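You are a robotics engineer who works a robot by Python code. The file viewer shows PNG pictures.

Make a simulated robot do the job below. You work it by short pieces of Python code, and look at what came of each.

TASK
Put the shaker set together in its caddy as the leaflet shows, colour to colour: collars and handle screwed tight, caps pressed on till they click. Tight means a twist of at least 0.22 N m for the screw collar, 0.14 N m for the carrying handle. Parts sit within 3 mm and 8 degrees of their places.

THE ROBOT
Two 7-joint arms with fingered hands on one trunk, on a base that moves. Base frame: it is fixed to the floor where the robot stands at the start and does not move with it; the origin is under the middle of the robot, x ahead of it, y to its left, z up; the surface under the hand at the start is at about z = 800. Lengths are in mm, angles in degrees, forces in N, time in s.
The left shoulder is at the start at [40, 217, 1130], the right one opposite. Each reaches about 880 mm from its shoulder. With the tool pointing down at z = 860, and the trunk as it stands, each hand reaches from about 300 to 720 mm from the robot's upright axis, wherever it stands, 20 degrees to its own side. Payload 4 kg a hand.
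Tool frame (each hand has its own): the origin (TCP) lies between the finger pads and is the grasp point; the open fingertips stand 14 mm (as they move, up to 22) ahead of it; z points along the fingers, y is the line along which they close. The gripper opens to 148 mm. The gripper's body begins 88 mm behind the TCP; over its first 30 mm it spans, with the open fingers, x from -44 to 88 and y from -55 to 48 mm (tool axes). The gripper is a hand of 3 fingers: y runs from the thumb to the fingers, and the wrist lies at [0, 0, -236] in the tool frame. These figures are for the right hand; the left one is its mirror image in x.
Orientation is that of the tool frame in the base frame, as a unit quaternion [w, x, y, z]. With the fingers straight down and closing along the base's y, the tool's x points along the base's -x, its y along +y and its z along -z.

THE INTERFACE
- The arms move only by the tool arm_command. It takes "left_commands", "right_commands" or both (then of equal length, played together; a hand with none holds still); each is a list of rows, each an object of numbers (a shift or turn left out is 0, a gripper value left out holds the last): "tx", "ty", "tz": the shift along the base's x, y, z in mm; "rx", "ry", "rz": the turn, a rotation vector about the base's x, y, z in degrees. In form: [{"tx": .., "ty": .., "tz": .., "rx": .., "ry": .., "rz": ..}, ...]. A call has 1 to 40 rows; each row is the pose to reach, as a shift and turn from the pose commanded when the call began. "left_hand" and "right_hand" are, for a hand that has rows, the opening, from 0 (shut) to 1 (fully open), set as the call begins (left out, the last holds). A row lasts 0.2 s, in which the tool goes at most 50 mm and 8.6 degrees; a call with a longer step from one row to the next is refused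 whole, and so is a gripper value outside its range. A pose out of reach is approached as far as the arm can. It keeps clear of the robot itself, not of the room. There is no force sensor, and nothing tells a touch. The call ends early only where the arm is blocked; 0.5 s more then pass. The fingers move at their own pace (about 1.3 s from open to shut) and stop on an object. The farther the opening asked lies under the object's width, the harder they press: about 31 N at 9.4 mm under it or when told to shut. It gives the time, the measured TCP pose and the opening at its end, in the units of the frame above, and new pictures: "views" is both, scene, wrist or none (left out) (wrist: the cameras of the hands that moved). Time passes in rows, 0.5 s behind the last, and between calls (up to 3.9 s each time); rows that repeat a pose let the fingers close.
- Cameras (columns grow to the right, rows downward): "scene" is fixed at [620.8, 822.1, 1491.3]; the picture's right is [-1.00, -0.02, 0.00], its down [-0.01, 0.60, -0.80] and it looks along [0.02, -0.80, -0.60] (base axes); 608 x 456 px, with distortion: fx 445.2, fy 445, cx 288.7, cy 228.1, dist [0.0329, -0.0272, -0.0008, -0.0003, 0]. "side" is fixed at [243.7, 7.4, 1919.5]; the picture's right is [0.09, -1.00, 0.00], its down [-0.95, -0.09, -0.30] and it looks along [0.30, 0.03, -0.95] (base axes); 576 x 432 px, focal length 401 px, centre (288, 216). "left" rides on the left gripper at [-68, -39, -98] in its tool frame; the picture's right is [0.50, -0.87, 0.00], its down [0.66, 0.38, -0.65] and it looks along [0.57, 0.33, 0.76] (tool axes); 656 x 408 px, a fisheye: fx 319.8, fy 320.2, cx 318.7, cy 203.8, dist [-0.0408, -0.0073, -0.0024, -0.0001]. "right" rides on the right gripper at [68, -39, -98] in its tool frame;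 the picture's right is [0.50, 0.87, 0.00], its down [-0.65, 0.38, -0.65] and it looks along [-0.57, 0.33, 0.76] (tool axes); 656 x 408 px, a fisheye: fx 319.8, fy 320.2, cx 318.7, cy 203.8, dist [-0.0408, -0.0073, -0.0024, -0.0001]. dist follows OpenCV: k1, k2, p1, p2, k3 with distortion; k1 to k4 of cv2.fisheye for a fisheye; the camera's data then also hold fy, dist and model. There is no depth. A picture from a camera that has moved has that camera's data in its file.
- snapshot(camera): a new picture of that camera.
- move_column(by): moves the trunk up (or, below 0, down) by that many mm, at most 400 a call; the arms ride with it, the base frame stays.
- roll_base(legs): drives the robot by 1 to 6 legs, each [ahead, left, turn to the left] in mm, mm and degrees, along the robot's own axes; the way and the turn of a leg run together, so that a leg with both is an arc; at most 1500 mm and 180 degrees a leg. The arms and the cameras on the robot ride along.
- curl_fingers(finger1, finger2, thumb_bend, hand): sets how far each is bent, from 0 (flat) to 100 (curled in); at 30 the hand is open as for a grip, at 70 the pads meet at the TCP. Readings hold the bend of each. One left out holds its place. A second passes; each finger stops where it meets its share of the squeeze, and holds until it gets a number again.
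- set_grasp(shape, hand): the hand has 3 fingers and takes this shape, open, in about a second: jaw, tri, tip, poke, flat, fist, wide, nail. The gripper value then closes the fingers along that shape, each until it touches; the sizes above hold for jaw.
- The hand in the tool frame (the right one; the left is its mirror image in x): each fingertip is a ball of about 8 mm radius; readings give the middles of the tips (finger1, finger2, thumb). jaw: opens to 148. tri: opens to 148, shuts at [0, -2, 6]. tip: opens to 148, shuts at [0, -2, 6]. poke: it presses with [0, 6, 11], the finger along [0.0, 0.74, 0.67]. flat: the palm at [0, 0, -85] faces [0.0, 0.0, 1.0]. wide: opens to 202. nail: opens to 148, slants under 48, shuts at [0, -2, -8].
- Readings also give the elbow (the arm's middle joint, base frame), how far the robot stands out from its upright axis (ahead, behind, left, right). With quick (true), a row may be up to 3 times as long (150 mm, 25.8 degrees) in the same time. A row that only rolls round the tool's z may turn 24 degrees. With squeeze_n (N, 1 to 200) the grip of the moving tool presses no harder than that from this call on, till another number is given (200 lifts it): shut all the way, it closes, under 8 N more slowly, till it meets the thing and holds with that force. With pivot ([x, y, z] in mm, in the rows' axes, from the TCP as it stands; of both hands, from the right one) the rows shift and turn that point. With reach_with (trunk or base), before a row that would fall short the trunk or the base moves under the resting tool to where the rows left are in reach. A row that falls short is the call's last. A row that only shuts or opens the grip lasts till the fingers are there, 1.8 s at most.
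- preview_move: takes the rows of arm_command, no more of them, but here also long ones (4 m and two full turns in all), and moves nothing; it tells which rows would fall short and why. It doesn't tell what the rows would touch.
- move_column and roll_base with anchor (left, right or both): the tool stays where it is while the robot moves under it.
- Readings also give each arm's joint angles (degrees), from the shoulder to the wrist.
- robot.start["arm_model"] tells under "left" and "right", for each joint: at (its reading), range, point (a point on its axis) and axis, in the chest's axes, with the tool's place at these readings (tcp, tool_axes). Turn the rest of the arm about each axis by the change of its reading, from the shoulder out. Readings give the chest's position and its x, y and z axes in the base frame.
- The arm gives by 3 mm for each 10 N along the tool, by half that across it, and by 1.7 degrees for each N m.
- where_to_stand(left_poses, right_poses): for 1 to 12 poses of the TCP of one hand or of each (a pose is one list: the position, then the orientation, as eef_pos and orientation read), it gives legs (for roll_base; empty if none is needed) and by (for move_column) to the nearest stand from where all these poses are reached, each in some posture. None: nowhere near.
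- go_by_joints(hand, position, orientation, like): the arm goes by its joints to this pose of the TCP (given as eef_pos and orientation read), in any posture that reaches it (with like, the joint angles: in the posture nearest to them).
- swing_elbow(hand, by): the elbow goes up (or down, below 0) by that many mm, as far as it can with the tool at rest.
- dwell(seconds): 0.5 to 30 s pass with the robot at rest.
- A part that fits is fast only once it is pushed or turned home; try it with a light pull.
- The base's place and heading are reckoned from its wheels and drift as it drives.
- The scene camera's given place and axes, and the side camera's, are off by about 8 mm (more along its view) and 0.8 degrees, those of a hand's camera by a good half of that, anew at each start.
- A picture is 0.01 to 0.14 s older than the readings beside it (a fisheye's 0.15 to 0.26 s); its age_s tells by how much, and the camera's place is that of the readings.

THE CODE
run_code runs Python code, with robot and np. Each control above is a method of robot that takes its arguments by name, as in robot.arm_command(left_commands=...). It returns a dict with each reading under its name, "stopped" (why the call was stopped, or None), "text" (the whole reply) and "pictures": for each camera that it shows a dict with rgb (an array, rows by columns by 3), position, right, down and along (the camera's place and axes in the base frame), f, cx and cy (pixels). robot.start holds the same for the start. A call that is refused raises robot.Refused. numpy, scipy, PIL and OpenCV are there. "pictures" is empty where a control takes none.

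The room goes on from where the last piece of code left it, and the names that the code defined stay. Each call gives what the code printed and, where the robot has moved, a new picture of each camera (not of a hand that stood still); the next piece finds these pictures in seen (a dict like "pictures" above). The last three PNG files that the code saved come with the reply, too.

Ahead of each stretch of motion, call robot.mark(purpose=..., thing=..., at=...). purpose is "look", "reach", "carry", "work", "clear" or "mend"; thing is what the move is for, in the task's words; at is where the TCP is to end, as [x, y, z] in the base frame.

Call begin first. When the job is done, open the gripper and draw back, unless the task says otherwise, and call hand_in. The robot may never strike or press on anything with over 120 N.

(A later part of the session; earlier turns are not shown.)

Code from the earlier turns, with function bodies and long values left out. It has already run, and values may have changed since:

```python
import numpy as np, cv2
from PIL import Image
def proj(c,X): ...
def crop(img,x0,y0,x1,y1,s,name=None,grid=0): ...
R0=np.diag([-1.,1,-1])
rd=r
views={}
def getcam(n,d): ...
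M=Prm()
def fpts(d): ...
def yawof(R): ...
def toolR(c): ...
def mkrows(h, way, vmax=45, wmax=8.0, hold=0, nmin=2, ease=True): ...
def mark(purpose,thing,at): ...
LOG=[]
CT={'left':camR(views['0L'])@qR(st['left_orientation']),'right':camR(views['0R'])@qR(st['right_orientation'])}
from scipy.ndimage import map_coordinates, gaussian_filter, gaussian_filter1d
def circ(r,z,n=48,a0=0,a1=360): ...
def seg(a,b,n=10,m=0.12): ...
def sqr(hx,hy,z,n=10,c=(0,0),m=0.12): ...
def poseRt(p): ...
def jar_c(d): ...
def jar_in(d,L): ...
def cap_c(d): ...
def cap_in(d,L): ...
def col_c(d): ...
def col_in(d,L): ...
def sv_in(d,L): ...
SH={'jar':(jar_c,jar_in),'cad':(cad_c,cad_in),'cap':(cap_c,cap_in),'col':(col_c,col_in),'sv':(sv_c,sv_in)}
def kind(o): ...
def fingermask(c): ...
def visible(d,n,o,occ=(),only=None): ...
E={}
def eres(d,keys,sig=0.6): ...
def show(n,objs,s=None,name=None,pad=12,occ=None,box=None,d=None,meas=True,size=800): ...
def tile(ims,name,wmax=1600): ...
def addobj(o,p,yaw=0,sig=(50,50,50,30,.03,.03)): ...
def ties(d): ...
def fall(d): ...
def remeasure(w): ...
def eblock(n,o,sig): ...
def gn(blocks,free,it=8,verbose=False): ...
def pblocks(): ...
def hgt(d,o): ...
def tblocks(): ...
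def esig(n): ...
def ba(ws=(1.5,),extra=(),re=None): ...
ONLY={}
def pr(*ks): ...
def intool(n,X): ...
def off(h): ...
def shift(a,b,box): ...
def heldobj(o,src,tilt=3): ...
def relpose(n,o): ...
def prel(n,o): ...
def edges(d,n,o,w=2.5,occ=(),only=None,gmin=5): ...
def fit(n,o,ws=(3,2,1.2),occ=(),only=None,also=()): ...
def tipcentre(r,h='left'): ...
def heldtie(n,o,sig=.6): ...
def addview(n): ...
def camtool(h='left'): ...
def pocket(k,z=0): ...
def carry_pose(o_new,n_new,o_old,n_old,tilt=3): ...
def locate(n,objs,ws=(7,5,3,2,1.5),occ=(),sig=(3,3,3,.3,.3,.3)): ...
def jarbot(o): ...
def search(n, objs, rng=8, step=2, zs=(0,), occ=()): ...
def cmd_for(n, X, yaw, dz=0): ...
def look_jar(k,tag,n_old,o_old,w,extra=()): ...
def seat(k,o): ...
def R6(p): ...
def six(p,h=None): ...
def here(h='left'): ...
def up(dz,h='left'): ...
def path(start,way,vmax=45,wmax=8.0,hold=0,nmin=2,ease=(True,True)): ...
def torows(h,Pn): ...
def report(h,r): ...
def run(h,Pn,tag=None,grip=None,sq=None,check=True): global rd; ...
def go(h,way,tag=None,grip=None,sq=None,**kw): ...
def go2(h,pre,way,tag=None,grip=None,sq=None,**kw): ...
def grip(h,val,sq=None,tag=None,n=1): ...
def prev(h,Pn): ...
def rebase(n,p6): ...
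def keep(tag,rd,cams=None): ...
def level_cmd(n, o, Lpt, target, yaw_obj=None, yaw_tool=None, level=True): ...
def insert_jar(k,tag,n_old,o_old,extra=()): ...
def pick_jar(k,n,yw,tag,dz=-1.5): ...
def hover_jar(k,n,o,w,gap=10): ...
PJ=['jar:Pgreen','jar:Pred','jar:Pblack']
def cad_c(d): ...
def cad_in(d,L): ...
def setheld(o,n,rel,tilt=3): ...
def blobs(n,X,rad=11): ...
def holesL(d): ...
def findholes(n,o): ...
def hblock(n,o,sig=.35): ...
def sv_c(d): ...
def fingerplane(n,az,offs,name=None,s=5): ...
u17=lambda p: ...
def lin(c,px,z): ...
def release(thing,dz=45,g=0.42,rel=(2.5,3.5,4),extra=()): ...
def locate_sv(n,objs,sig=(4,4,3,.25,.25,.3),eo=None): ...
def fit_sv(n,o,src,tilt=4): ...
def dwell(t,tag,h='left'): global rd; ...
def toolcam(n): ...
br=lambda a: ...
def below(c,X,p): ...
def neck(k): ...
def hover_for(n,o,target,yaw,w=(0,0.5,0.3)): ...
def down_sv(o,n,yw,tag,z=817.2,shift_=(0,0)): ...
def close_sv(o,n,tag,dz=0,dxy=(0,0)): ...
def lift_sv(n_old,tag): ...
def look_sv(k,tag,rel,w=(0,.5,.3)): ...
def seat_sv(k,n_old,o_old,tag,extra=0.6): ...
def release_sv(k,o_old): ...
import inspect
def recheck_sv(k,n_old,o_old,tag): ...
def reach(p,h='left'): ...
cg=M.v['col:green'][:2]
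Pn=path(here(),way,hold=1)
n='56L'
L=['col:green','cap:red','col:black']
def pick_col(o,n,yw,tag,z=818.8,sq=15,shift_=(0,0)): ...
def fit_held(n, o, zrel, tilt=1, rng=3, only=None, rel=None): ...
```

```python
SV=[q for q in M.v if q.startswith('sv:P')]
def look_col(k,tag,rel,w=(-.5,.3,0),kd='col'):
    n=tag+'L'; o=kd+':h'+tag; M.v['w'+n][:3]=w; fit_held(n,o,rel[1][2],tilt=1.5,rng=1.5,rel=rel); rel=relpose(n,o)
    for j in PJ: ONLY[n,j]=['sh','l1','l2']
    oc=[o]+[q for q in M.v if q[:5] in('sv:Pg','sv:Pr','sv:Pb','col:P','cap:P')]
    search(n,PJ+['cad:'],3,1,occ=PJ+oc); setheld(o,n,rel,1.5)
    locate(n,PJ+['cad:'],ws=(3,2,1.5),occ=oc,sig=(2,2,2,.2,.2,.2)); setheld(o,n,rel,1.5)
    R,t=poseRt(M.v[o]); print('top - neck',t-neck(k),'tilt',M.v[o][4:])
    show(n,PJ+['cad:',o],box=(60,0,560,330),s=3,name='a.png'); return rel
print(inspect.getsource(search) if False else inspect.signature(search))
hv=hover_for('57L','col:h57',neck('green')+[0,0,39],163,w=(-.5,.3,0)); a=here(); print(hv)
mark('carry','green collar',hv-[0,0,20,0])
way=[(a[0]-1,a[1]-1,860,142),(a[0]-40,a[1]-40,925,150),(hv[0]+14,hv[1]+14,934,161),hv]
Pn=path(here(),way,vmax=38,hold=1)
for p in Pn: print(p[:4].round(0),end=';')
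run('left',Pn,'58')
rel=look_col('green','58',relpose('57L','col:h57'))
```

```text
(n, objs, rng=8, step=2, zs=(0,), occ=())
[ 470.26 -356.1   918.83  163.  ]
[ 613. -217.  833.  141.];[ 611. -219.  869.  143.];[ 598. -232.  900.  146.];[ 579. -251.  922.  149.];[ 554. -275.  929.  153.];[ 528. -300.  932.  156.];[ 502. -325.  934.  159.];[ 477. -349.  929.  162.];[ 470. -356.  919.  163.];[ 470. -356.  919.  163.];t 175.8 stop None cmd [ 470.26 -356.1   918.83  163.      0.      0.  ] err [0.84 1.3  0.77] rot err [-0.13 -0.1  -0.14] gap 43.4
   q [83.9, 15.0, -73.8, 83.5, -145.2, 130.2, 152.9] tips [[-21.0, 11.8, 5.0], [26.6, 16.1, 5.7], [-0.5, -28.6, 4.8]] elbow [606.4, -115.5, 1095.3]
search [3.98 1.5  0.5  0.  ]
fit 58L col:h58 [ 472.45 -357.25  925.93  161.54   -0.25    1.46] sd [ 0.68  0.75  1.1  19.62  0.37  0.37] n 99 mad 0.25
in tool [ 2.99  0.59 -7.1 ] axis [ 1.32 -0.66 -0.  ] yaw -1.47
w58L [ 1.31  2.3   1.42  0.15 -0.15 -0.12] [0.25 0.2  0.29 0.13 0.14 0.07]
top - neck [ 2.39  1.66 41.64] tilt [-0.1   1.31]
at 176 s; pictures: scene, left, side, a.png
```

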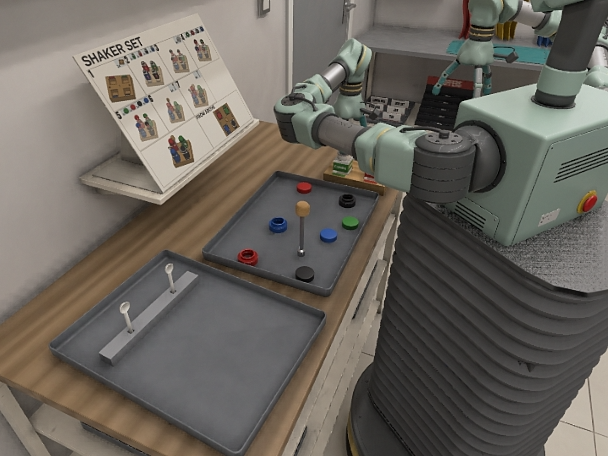

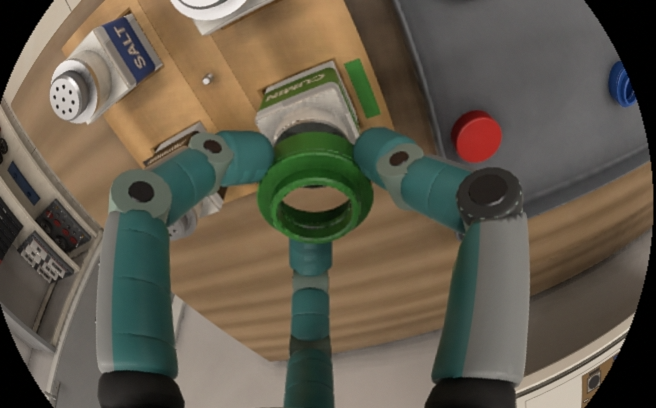

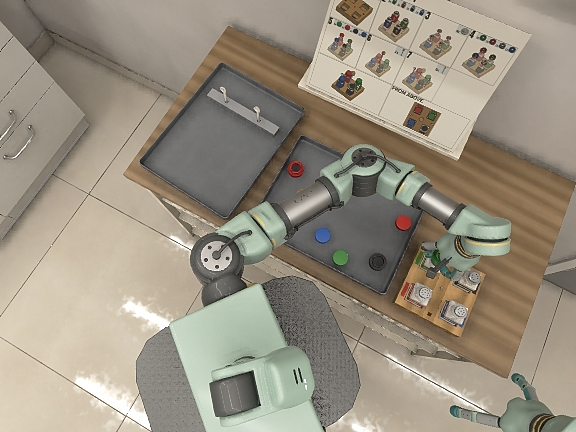

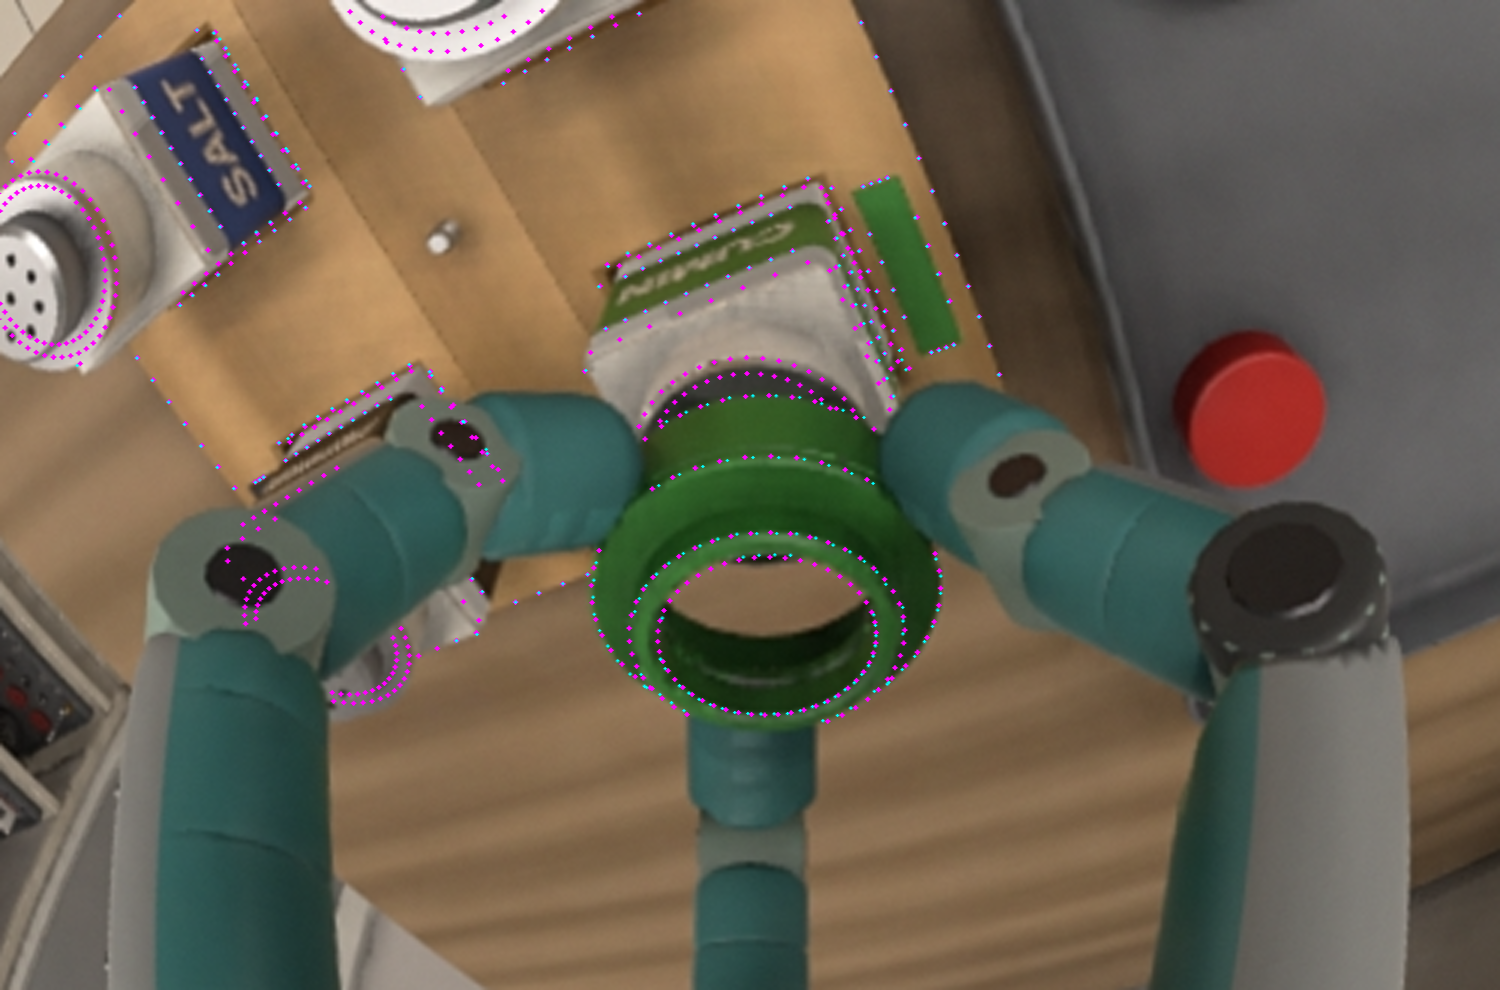

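```python
import subprocess
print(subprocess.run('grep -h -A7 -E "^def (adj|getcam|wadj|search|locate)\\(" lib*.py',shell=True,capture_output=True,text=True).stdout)
c0=getcam('58L',M.v); d=dict(M.v); Jc=[]
for i in range(3):
    d['dleft']=M.v['dleft']+np.eye(6)[i]; Jc.append(toolR(views['58L']).T@(getcam('58L',d)['position']-c0['position']))
print(np.array(Jc))
# yaw dependence of view offsets
rows=[]
for n,c in views.items():
    if n.endswith('L') and 'p6' in c and 'w'+n in M.v and c['p6'][1]<-200 and np.abs(M.v['w'+n]).sum()>0: rows.append((n,c['p6'][:4].round(0),M.v['w'+n][:3].round(2),(np.array(LOG[0][1]['left_eef_pos'])*0+np.array(c['given'][2])-c['p6'][:3]).round(1)))
for r_ in rows: print(*r_)
```

```text
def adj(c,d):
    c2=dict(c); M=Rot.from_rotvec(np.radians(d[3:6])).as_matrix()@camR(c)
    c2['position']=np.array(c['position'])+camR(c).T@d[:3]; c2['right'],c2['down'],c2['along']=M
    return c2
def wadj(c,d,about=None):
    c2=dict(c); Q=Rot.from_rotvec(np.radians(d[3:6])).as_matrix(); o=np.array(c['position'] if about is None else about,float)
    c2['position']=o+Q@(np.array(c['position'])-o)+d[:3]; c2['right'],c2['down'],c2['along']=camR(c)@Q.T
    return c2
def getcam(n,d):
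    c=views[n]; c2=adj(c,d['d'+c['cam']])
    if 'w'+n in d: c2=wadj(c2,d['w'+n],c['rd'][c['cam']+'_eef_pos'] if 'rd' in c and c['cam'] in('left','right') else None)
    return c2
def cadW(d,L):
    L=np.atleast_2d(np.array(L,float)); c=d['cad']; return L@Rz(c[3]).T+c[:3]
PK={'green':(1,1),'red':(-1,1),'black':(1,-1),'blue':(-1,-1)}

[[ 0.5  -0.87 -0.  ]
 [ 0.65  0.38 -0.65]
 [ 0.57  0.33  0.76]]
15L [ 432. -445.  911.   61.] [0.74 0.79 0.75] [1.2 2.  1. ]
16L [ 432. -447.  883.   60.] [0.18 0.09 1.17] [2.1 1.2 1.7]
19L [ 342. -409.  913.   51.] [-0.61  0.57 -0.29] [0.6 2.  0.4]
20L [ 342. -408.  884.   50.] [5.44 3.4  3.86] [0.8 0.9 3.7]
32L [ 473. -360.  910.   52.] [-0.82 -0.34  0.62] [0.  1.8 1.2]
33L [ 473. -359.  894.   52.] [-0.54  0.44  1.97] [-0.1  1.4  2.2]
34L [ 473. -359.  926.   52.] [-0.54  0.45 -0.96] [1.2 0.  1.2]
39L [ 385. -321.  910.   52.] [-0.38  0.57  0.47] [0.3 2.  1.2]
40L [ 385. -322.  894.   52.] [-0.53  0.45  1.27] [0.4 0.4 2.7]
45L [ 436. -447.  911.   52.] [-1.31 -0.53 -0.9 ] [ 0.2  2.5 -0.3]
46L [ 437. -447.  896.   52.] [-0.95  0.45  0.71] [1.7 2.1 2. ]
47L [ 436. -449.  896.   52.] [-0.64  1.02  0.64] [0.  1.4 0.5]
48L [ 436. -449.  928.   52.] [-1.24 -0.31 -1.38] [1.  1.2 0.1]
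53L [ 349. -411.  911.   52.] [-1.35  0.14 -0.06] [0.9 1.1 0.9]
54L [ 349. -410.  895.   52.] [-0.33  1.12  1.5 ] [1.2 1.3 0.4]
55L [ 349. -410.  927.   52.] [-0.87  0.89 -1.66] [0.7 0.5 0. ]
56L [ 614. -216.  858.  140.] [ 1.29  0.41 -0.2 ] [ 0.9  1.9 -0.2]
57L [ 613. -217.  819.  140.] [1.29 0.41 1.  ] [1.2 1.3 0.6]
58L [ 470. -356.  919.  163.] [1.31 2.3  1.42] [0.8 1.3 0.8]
at 176 s; pictures: none, as the robot has not moved
```

```python
dl=np.array([1.3,-1.1,0]); M.v['dleft']=M.v['dleft'].copy(); M.v['dleft'][:3]+=CT['left']@dl
for n,c in views.items():
    if c['cam']=='left' and 'w'+n in M.v: M.v['w'+n]=M.v['w'+n].copy(); M.v['w'+n][:3]-=toolR(c)@dl
print(np.abs(getcam('58L',M.v)['position']-c0['position']).max()); prel('58L','col:h58'); print(tipcentre(rd)); pr('w58L','w53L','w45L','w56L')
p=level_cmd('58L','col:h58',[0,0,-21.9],neck('green')+[0,0,0],level=False); print(p,here())
R,t=poseRt(M.v['col:h58']); print(t+R@[0,0,-21.9]-neck('green'), M.v['sv:Pgreen'][:3]-neck('green'))
```

```text
0.005749041558601675
in tool [ 4.29 -0.51 -7.09] axis [ 1.32 -0.66 -0.  ] yaw -1.47
(array([ 4.14, -0.85]), np.float64(28.138495077898437), np.float64(5.166666666666667))
w58L [-0.26  1.62  1.42  0.15 -0.15 -0.12] [0.25 0.2  0.29 0.13 0.14 0.07]
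w53L [-1.42  1.84 -0.06  0.07 -0.17  0.02] None
w45L [-1.38  1.17 -0.9   0.13 -0.06  0.14] None
w56L [-0.41  0.4  -0.2   0.13  0.31  0.04] None
[ 468.37 -357.73  899.08  163.      0.      0.  ] [ 470.26 -356.1   918.83  163.      0.      0.  ]
[ 1.89  1.62 19.74] [ 0.51  0.83 11.4 ]
at 176 s; pictures: none, as the robot has not moved
```

```python
def state_col(k,n_old,o_old,tag,kd='col',rng=1.5,pic=True):
    rel=relpose(n_old,o_old); n=tag+'L'; o=kd+':h'+tag; M.v['w'+n]=M.v['w'+n_old].copy()
    fit_held(n,o,rel[1][2],tilt=2,rng=rng,rel=rel); rel=relpose(n,o)
    for j in PJ: ONLY[n,j]=['sh','l1','l2']
    oc=[o]+[q for q in M.v if q[:5] in('sv:Pg','sv:Pr','sv:Pb','col:P','cap:P')]
    search(n,PJ+['cad:'],3,1,zs=(-2,0,2,4),occ=PJ+oc); setheld(o,n,rel,2)
    locate(n,PJ+['cad:'],ws=(3,2,1.5),occ=oc,sig=(3,3,4,.3,.3,1.5)); setheld(o,n,rel,2)
    R,t=poseRt(M.v[o]); print('top - neck',t-neck(k),'tilt',M.v[o][4:],'tips',tipcentre(views[n]['rd']),'lateral',lateral(views[n]['rd']))
    if pic: show(n,PJ+['cad:',o],box=(110,0,510,300),s=3,name='a.png')
def lateral(r):
    T_=np.array(r['left_fingertips']); out=[]
    for p,az in zip(T_,(150,30,-90)):
        u=np.array([np.cos(np.radians(az)),np.sin(np.radians(az))]); out.append(round(float(u[0]*p[1]-u[1]*p[0]),2))
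    return out
p=level_cmd('58L','col:h58',[0,0,-21.9],neck('green')+[0,-.2,0],level=False)
p1=p.copy(); p1[2]+=14; p2=p.copy(); p2[2]-=3
go2('left',[p1],[p2],tag='59',vmax=6,hold=1)
state_col('green','58L','col:h58','59')
```

```text
t 177.3 stop None cmd [ 468.37 -357.93  896.08  163.      0.      0.  ] err [0.23 1.63 7.92] rot err [-0.26 -0.19  0.09] gap 43.3
   q [82.0, 14.5, -74.0, 83.1, -146.2, 128.5, 153.7] tips [[-21.6, 12.8, 5.6], [26.6, 16.1, 5.7], [0.0, -27.1, 4.5]] elbow [606.7, -117.8, 1085.7]
search [ 4.06 -0.5   0.5  -1.  ]
fit 59L col:h59 [ 472.69 -359.29  903.37  161.14    1.61   -0.75] sd [ 1.22  1.36  1.95 14.6   0.51  0.51] n 118 mad 1.51
in tool [ 5.27  1.49 -5.86] axis [-0.15  1.58 -0.  ] yaw -1.74
w59L [-1.28  1.43  7.58 -0.2  -0.25  0.05] [0.26 0.19 0.32 0.14 0.17 0.07]
top - neck [-0.18 -2.5  23.84] tilt [ 1.26 -0.85] tips (array([3.45, 0.56]), np.float64(27.879014122256862), np.float64(5.266666666666667)) lateral [-0.29, 0.64, -0.0]
at 177 s; pictures: scene, left, side, a.png
```

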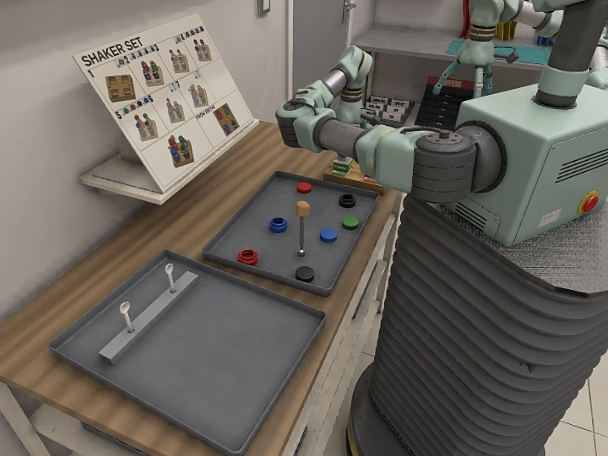

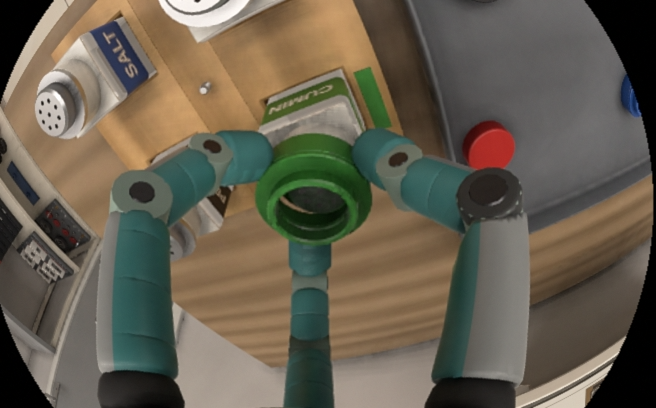

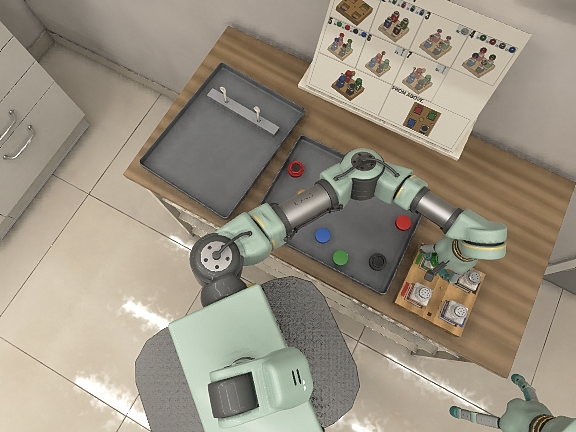

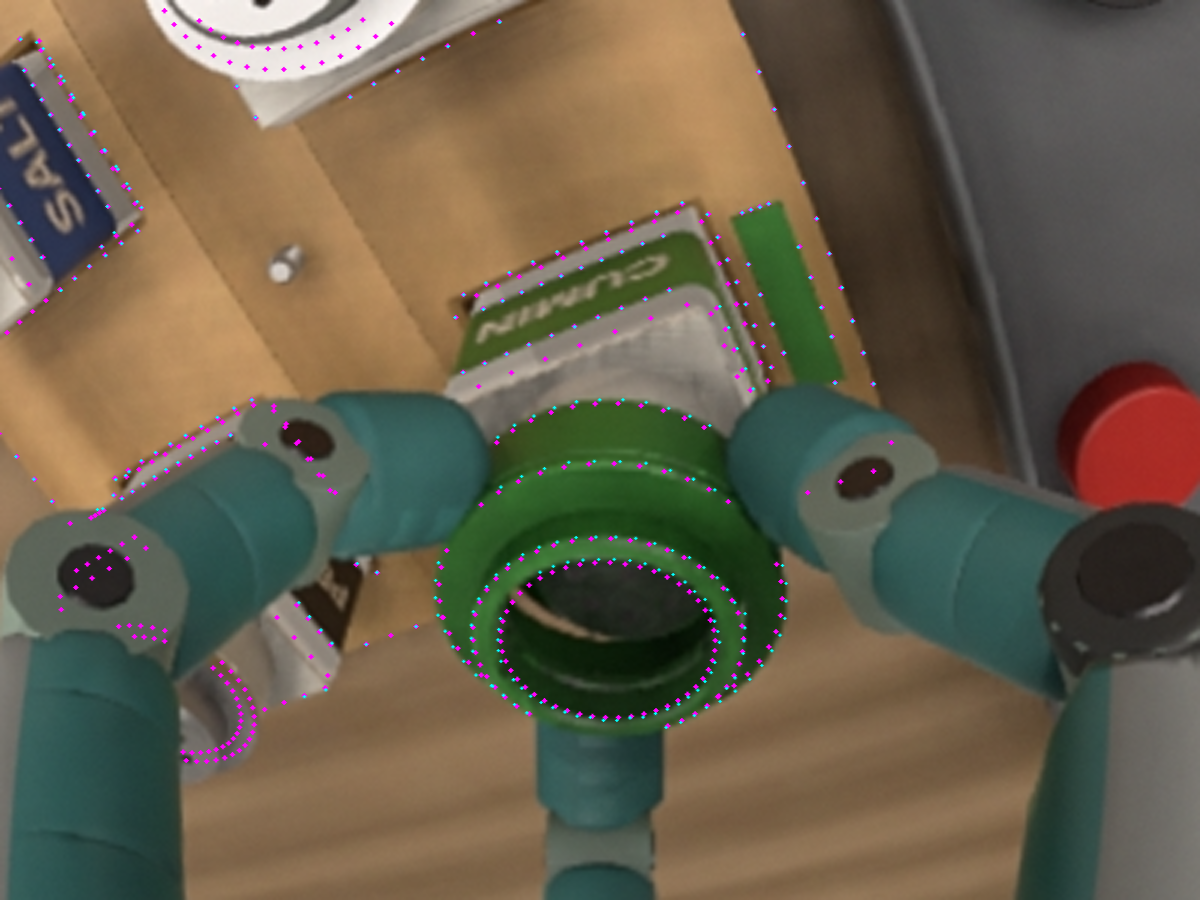

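```python
def fit2(n,o,ws=(1.8,1.2,1.0),only=None):
    mu,sg=M.prior[o]; sg=np.array(sg,float); sg[3]=.05; M.prior[o]=(M.v[o].copy()*[1,1,1,1,0,0],sg)
    for w in ws:
        E[n,o]=edges(M.v,n,o,w,only=only,gmin=2.5); b=eblock(n,o,.8); gn([b],[o],15)
    r=b[0](M.v)*.8; print('fit',n,o,M.v[o],'sd',M.sd[o],'n',len(r),'mad %.2f'%np.median(np.abs(r))); prel(n,o)
fit2('59L','col:h59'); print(M.v['col:h59'][:3]-neck('green'))
fit2('58L','col:h58'); fit2('57L','col:h57')
def gam(a,g=.5): return (255*(a/255.)**g).astype(np.uint8)
ims=[crop(gam(views[n]['rgb']),250,115,380,250,6) for n in('57L','58L','59L')]
Image.fromarray(np.hstack([np.array(i) for i in ims])).save('a.png')
```

```text
fit 59L col:h59 [ 470.49 -358.11  911.53  161.31    0.98   -1.37] sd [0.12 0.13 0.21 0.05 0.32 0.32] n 115 mad 0.27
in tool [ 3.76  0.57 -7.85] axis [-0.73  1.46 -0.  ] yaw -1.75
[-1.36 -1.18 25.82]
fit 58L col:h58 [ 474.24 -355.29  927.34  161.42    0.05    1.41] sd [0.13 0.13 0.22 0.05 0.33 0.32] n 104 mad 0.18
in tool [ 4.3  -0.49 -7.08] axis [ 1.46 -0.55 -0.  ] yaw -1.47
fit 57L col:h57 [ 615.81 -217.98  826.02  140.4    -0.14    0.41] sd [0.08 0.16 0.21 0.05 0.29 0.34] n 117 mad 0.29
in tool [ 3.42 -0.77 -6.24] axis [-0.1  -0.27 -0.  ] yaw 0.36
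at 177 s; pictures: none, as the robot has not moved
```

```python
def zoom(n,box,s,g=.55,curves=()):
    x0,y0,x1,y1=box; a=cv2.resize(gam(views[n]['rgb'][y0:y1,x0:x1],g),None,fx=s,fy=s,interpolation=cv2.INTER_CUBIC).copy(); c=getcam(n,M.v)
    for X,col in curves:
        for p in proj(c,X): cv2.circle(a,(int(round((p[0]+.5-x0)*s-.5)),int(round((p[1]+.5-y0)*s-.5))),1,col,-1)
    return a
def ring(o,r,z,n=72):
    R,t=poseRt(M.v[o]); return circ(r,z,n)[0]@R.T+t
A=zoom('57L',(255,120,375,245),7,curves=[(ring('col:h57',20.3,-21.9),(255,0,255))])
B=zoom('59L',(255,120,375,245),7,curves=[(ring('col:h59',20.3,-21.9),(255,0,255)),(ring('sv:Pgreen',12.5,0),(255,255,0)),(ring('sv:Pgreen',19,-8.2),(0,255,255))])
Image.fromarray(np.hstack([A,B])).save('a.png'); Image.fromarray(zoom('59L',(265,165,365,245),12,.45)).save('b.png')
```

```text
at 177 s; pictures: a.png, b.png
```

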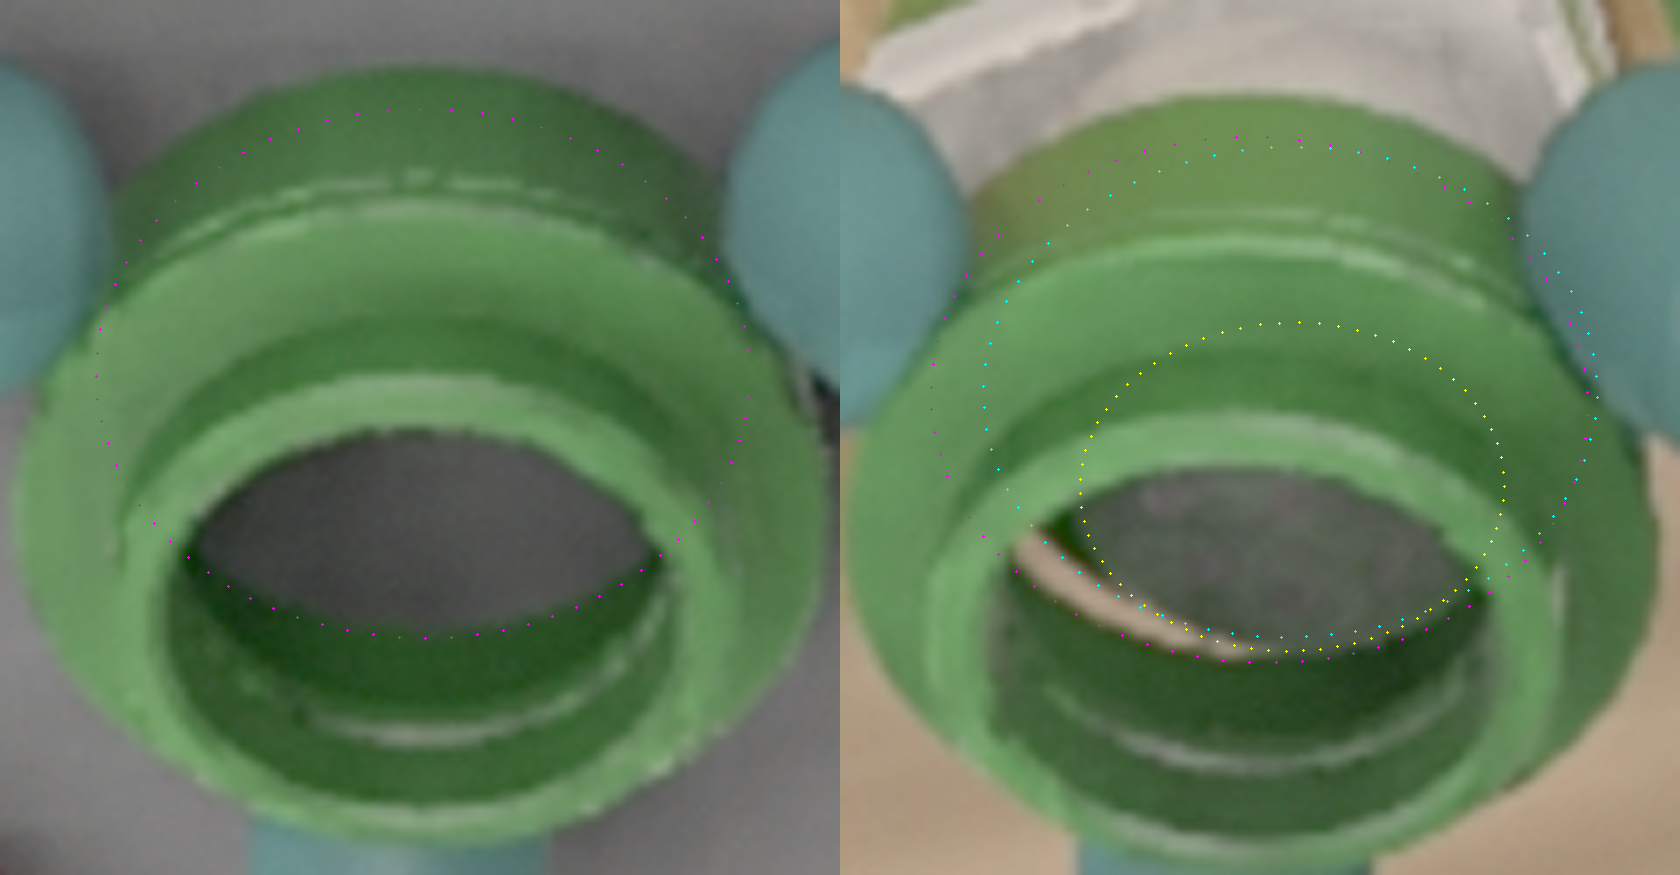

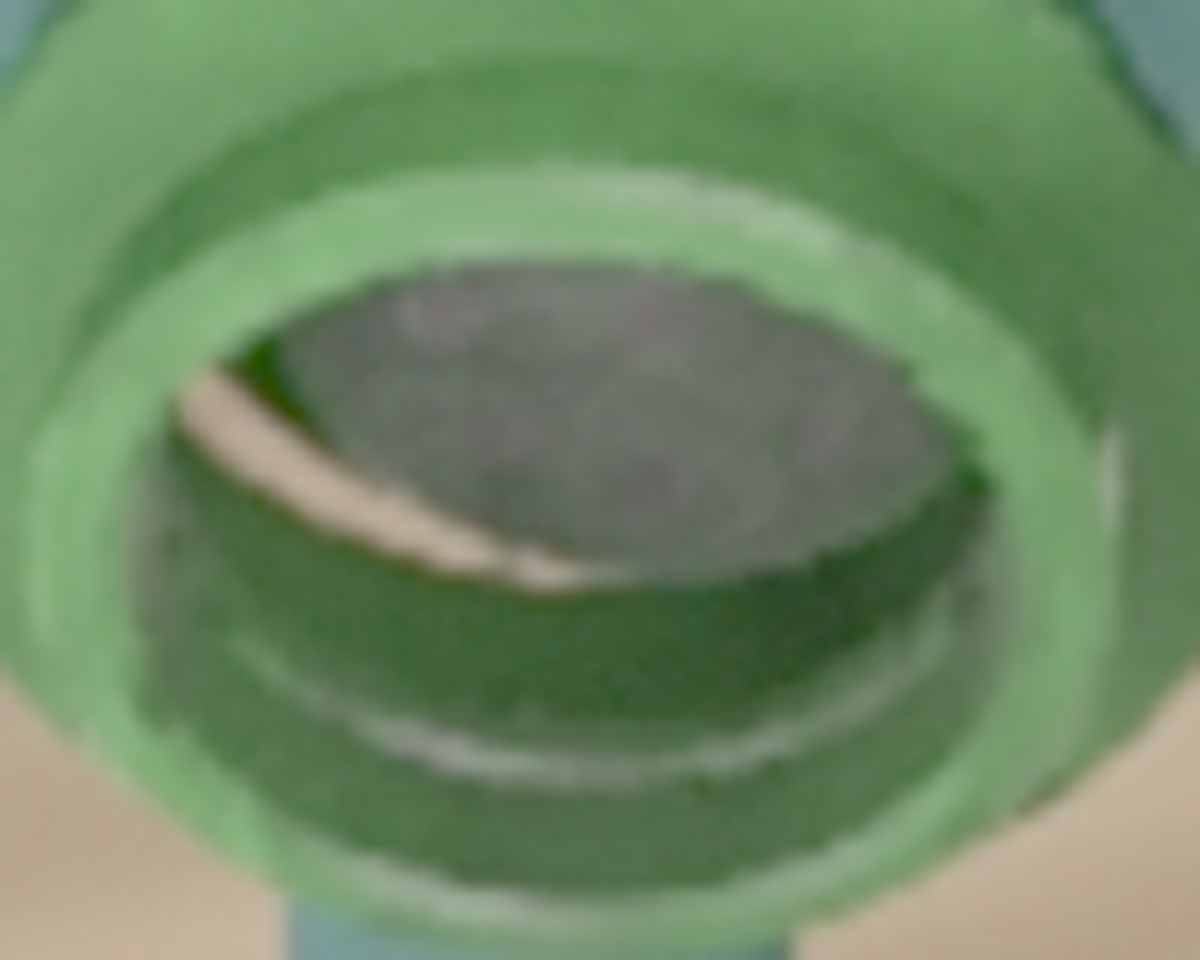

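```python
a=here(); s_=np.array([.8,1.45,0,0,0,0]); Z=lambda z:np.array([0,0,z,0,0,0.])
mark('carry','green collar',a-Z(5))
run('left',[a+Z(7),a+Z(8)+s_,a+Z(5)+s_,a+Z(2.5)+s_,a+Z(2.5)+s_],'60')
def state_col(k,n_old,o_old,tag,kd='col',rng=1.5,pic=True,zs=(-2,0,2,4),wz=None):
    rel=relpose(n_old,o_old); n=tag+'L'; o=kd+':h'+tag; M.v['w'+n]=M.v['w'+n_old].copy()
    M.v['w'+n][2]=(views[n]['given'][2][2]-views[n]['p6'][2]) if wz is None else wz
    fit_held(n,o,rel[1][2],tilt=2,rng=rng,rel=rel); fit2(n,o); rel=relpose(n,o)
    for j in PJ: ONLY[n,j]=['sh','l1','l2']
    oc=[o]+[q for q in M.v if q[:5] in('sv:Pg','sv:Pr','sv:Pb','col:P','cap:P')]
    search(n,PJ+['cad:'],3,1,zs=zs,occ=PJ+oc); setheld(o,n,rel,2)
    locate(n,PJ+['cad:'],ws=(3,2,1.5),occ=oc,sig=(3,3,6,.3,.3,1.5)); setheld(o,n,rel,2)
    R,t=poseRt(M.v[o]); print('top - neck',t-neck(k),'bottom',t+R@[0,0,-hgt(M.v,o)]-neck(k),'tilt',M.v[o][4:],'tips',tipcentre(views[n]['rd']),'lateral',lateral(views[n]['rd']))
    if pic: show(n,PJ+['cad:',o],box=(110,0,510,300),s=3,name='a.png')
def fit_held(n,o,zrel,tilt=1,rng=3,only=None,rel=None):
    c0=tipcentre(views[n]['rd'])[0] if rel is None else rel[1][:2]; best=None
    R_=R0.T if rel is None else rel[0]; c=views[n]
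    if 'gm' not in c:
        f=gaussian_filter(c['rgb'].astype(float),(.8,.8,0)); c['gm']=(np.gradient(f,axis=1),np.gradient(f,axis=0))
    gx,gy=c['gm']; setheld(o,n,(R_,np.r_[c0,zrel]),tilt); vis=visible(M.v,n,o,only=only); K=SH[kind(o)][0](M.v)
    Lp=np.vstack([K[a][0][i] for a,(i,_,_) in vis.items() if len(i)]); nn=np.vstack([q[i] for a,(i,_,q) in vis.items() if len(i)]); cam=getcam(n,M.v)
    for dx in np.arange(-rng,rng+.1,.5):
      for dy in np.arange(-rng,rng+.1,.5):
        for dz in(-2,-1,0,1,2):
            setheld(o,n,(R_,np.r_[c0+[dx,dy],zrel+dz]),tilt); R,t=poseRt(M.v[o]); p=proj(cam,Lp@R.T+t)
            g=np.stack([map_coordinates(gx[...,k],p.T[::-1],order=1)*nn[:,0]+map_coordinates(gy[...,k],p.T[::-1],order=1)*nn[:,1] for k in range(3)],1)
            s=np.sqrt(np.linalg.norm(g,axis=1)).mean()
            if best is None or s>best[0]: best=(s,dx,dy,dz)
    setheld(o,n,(R_,np.r_[c0+best[1:3],zrel+best[3]]),tilt); fit2(n,o,only=only)
state_col('green','59L','col:h59','60',zs=(-2,-1,0,1,2))
```

```text
t 178.4 stop None cmd [ 469.17 -356.48  898.58  163.      0.      0.  ] err [-1.17  0.18  6.32] rot err [-0.37 -0.18 -0.02] gap 43.2
   q [82.0, 14.8, -74.0, 83.6, -146.0, 128.5, 153.8] tips [[-21.6, 12.8, 5.6], [26.6, 16.1, 5.7], [0.0, -27.1, 4.5]] elbow [608.9, -115.5, 1080.9]
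fit 60L col:h60 [ 471.14 -356.77  912.78  161.31    1.     -1.43] sd [0.12 0.13 0.2  0.05 0.32 0.32] n 112 mad 0.18
in tool [ 3.66  0.71 -7.86] axis [-0.78  1.5  -0.  ] yaw -1.76
fit 60L col:h60 [ 471.14 -356.77  912.78  161.31    1.     -1.43] sd [0.12 0.13 0.2  0.05 0.32 0.32] n 112 mad 0.18
in tool [ 3.66  0.71 -7.86] axis [-0.78  1.5  -0.  ] yaw -1.76
w60L [-1.7   0.99  5.4  -0.3  -0.37 -0.07] [0.25 0.2  0.3  0.15 0.16 0.08]
top - neck [-1.14 -0.26 26.16] bottom [-0.55  0.08  4.3 ] tilt [ 0.9  -1.55] tips (array([3.45, 0.56]), np.float64(27.879014122256862), np.float64(5.266666666666667)) lateral [-0.29, 0.64, -0.0]
at 178 s; pictures: scene, side, a.png
```

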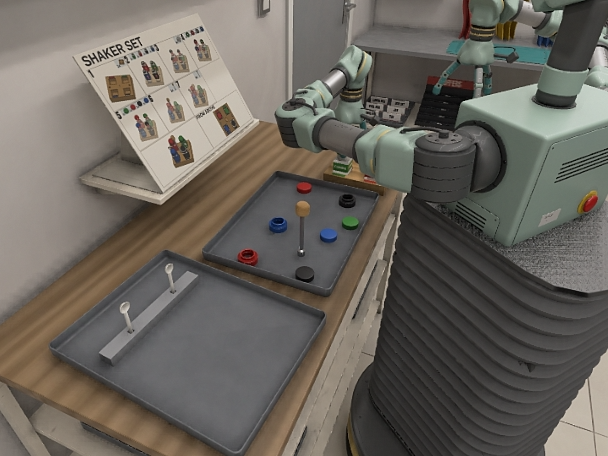

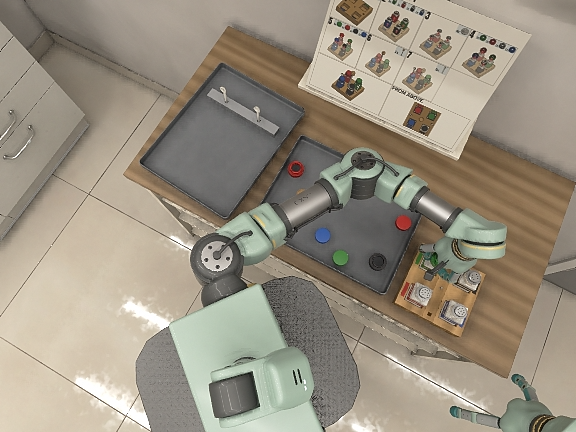

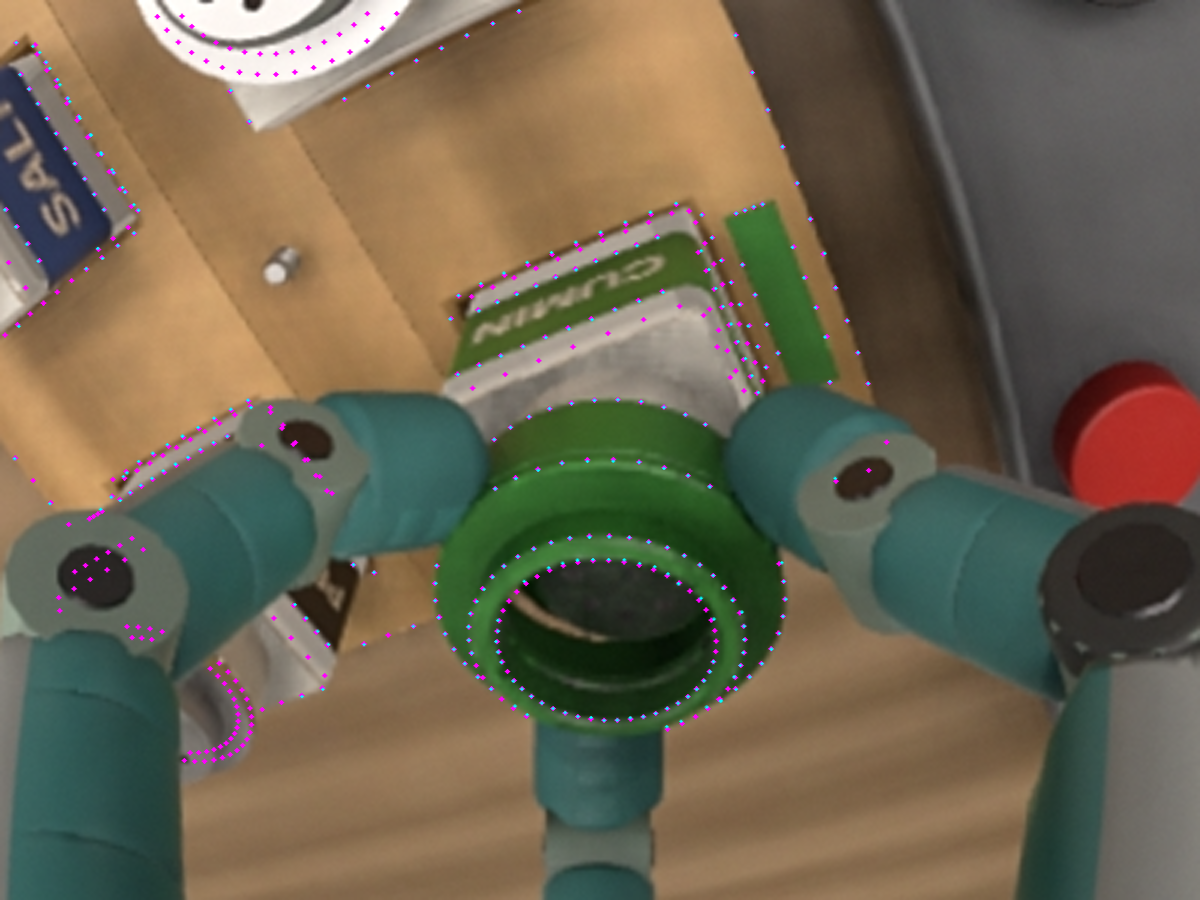

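```python
A=[zoom(n,(265,165,365,235),9,.45,curves=[(ring(o,20.1,-21.9,144),(255,0,255)),(ring('sv:Pgreen',12.5,0),(255,255,0)),(ring('sv:Pgreen',19,-8.2,144),(0,255,255))]) for n,o in(('59L','col:h59'),('60L','col:h60'))]
B=[zoom(n,(250,70,390,160),6,.8,curves=[(ring('jar:Pgreen',18.8,-15.4,72),(255,0,255))])[:, :900] for n in('59L','60L')]
B=[np.pad(b,((0,0),(0,900-b.shape[1]),(0,0))) for b in B]
Image.fromarray(np.vstack([np.hstack(A),np.hstack(B)])).save('a.png')
for box in[(262,88,345,122),(352,60,395,125),(185,70,225,105)]: print(box,shift(views['59L']['rgb'],views['60L']['rgb'],box))
```

```text
(262, 88, 345, 122) (array([-1.15,  0.11], dtype=float32), 0.9541434282634125)
(352, 60, 395, 125) (array([-1.9 ,  0.08], dtype=float32), 0.9917840992933477)
(185, 70, 225, 105) (array([-1.65,  0.55], dtype=float32), 0.9813770020689984)
at 178 s; pictures: a.png
```

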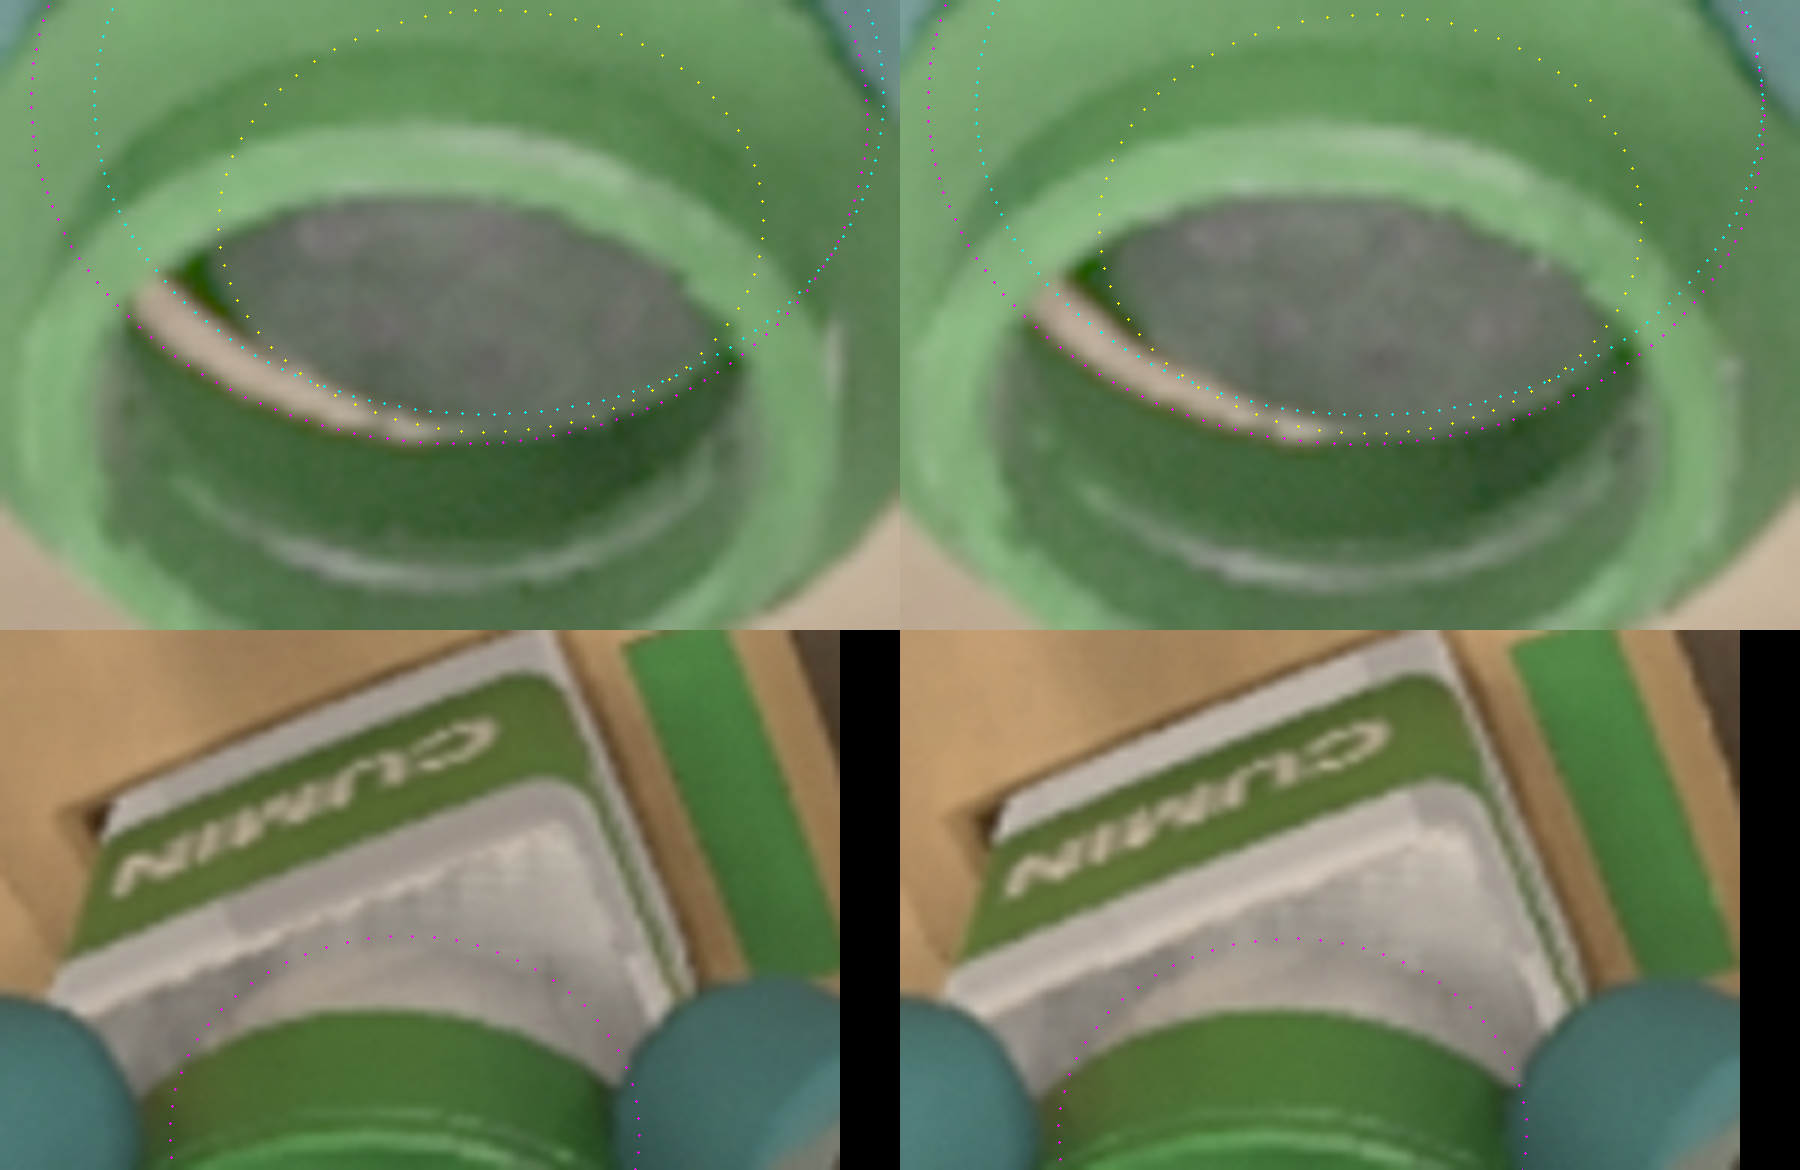

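```python
mark('mend','green collar',up(7.5))
a=here(); s_=np.array([.4,.4,0,0,0,0])
run('left',[a+Z(7),a+Z(9),a+Z(8)+s_,a+Z(7.5)+s_,a+Z(7.5)+s_],'61')
state_col('green','60L','col:h60','61',zs=(-2,-1,0,1,2),pic=False)
A=[zoom(n,(265,165,365,235),9,.45,curves=[(ring(o,20.1,-21.9,144),(255,0,255)),(ring('sv:Pgreen',12.5,0),(255,255,0)),(ring('sv:Pgreen',19,-8.2,144),(0,255,255))]) for n,o in(('60L','col:h60'),('61L','col:h61'))]
Image.fromarray(np.hstack(A)).save('a.png')
```

```text
t 180.2 stop None cmd [ 469.57 -356.08  906.08  163.      0.      0.  ] err [0.63 0.88 0.72] rot err [-0.24 -0.08 -0.14] gap 43.0
   q [82.4, 15.1, -74.0, 83.9, -145.7, 128.9, 153.8] tips [[-21.6, 12.8, 5.6], [26.6, 16.1, 5.7], [0.1, -27.8, 4.5]] elbow [608.1, -112.4, 1087.7]
fit 61L col:h61 [ 471.81 -356.48  913.91  161.17    0.16   -0.55] sd [0.12 0.13 0.2  0.05 0.32 0.31] n 118 mad 0.22
in tool [ 4.24  0.2  -7.08] axis [-0.04  0.5  -0.  ] yaw -1.76
fit 61L col:h61 [ 471.81 -356.48  913.92  161.17    0.16   -0.55] sd [0.12 0.13 0.2  0.05 0.32 0.31] n 118 mad 0.22
in tool [ 4.24  0.2  -7.08] axis [-0.04  0.5  -0.  ] yaw -1.76
w61L [-1.25  1.49  1.02 -0.13 -0.28 -0.01] [0.27 0.2  0.32 0.15 0.17 0.07]
top - neck [ 0.44  0.94 28.49] bottom [0.61 1.07 6.62] tilt [ 0.33 -0.46] tips (array([3.48, 0.11]), np.float64(28.110946585256187), np.float64(5.266666666666667)) lateral [-0.29, 0.64, 0.1]
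at 180 s; pictures: scene, left, side, a.png
```

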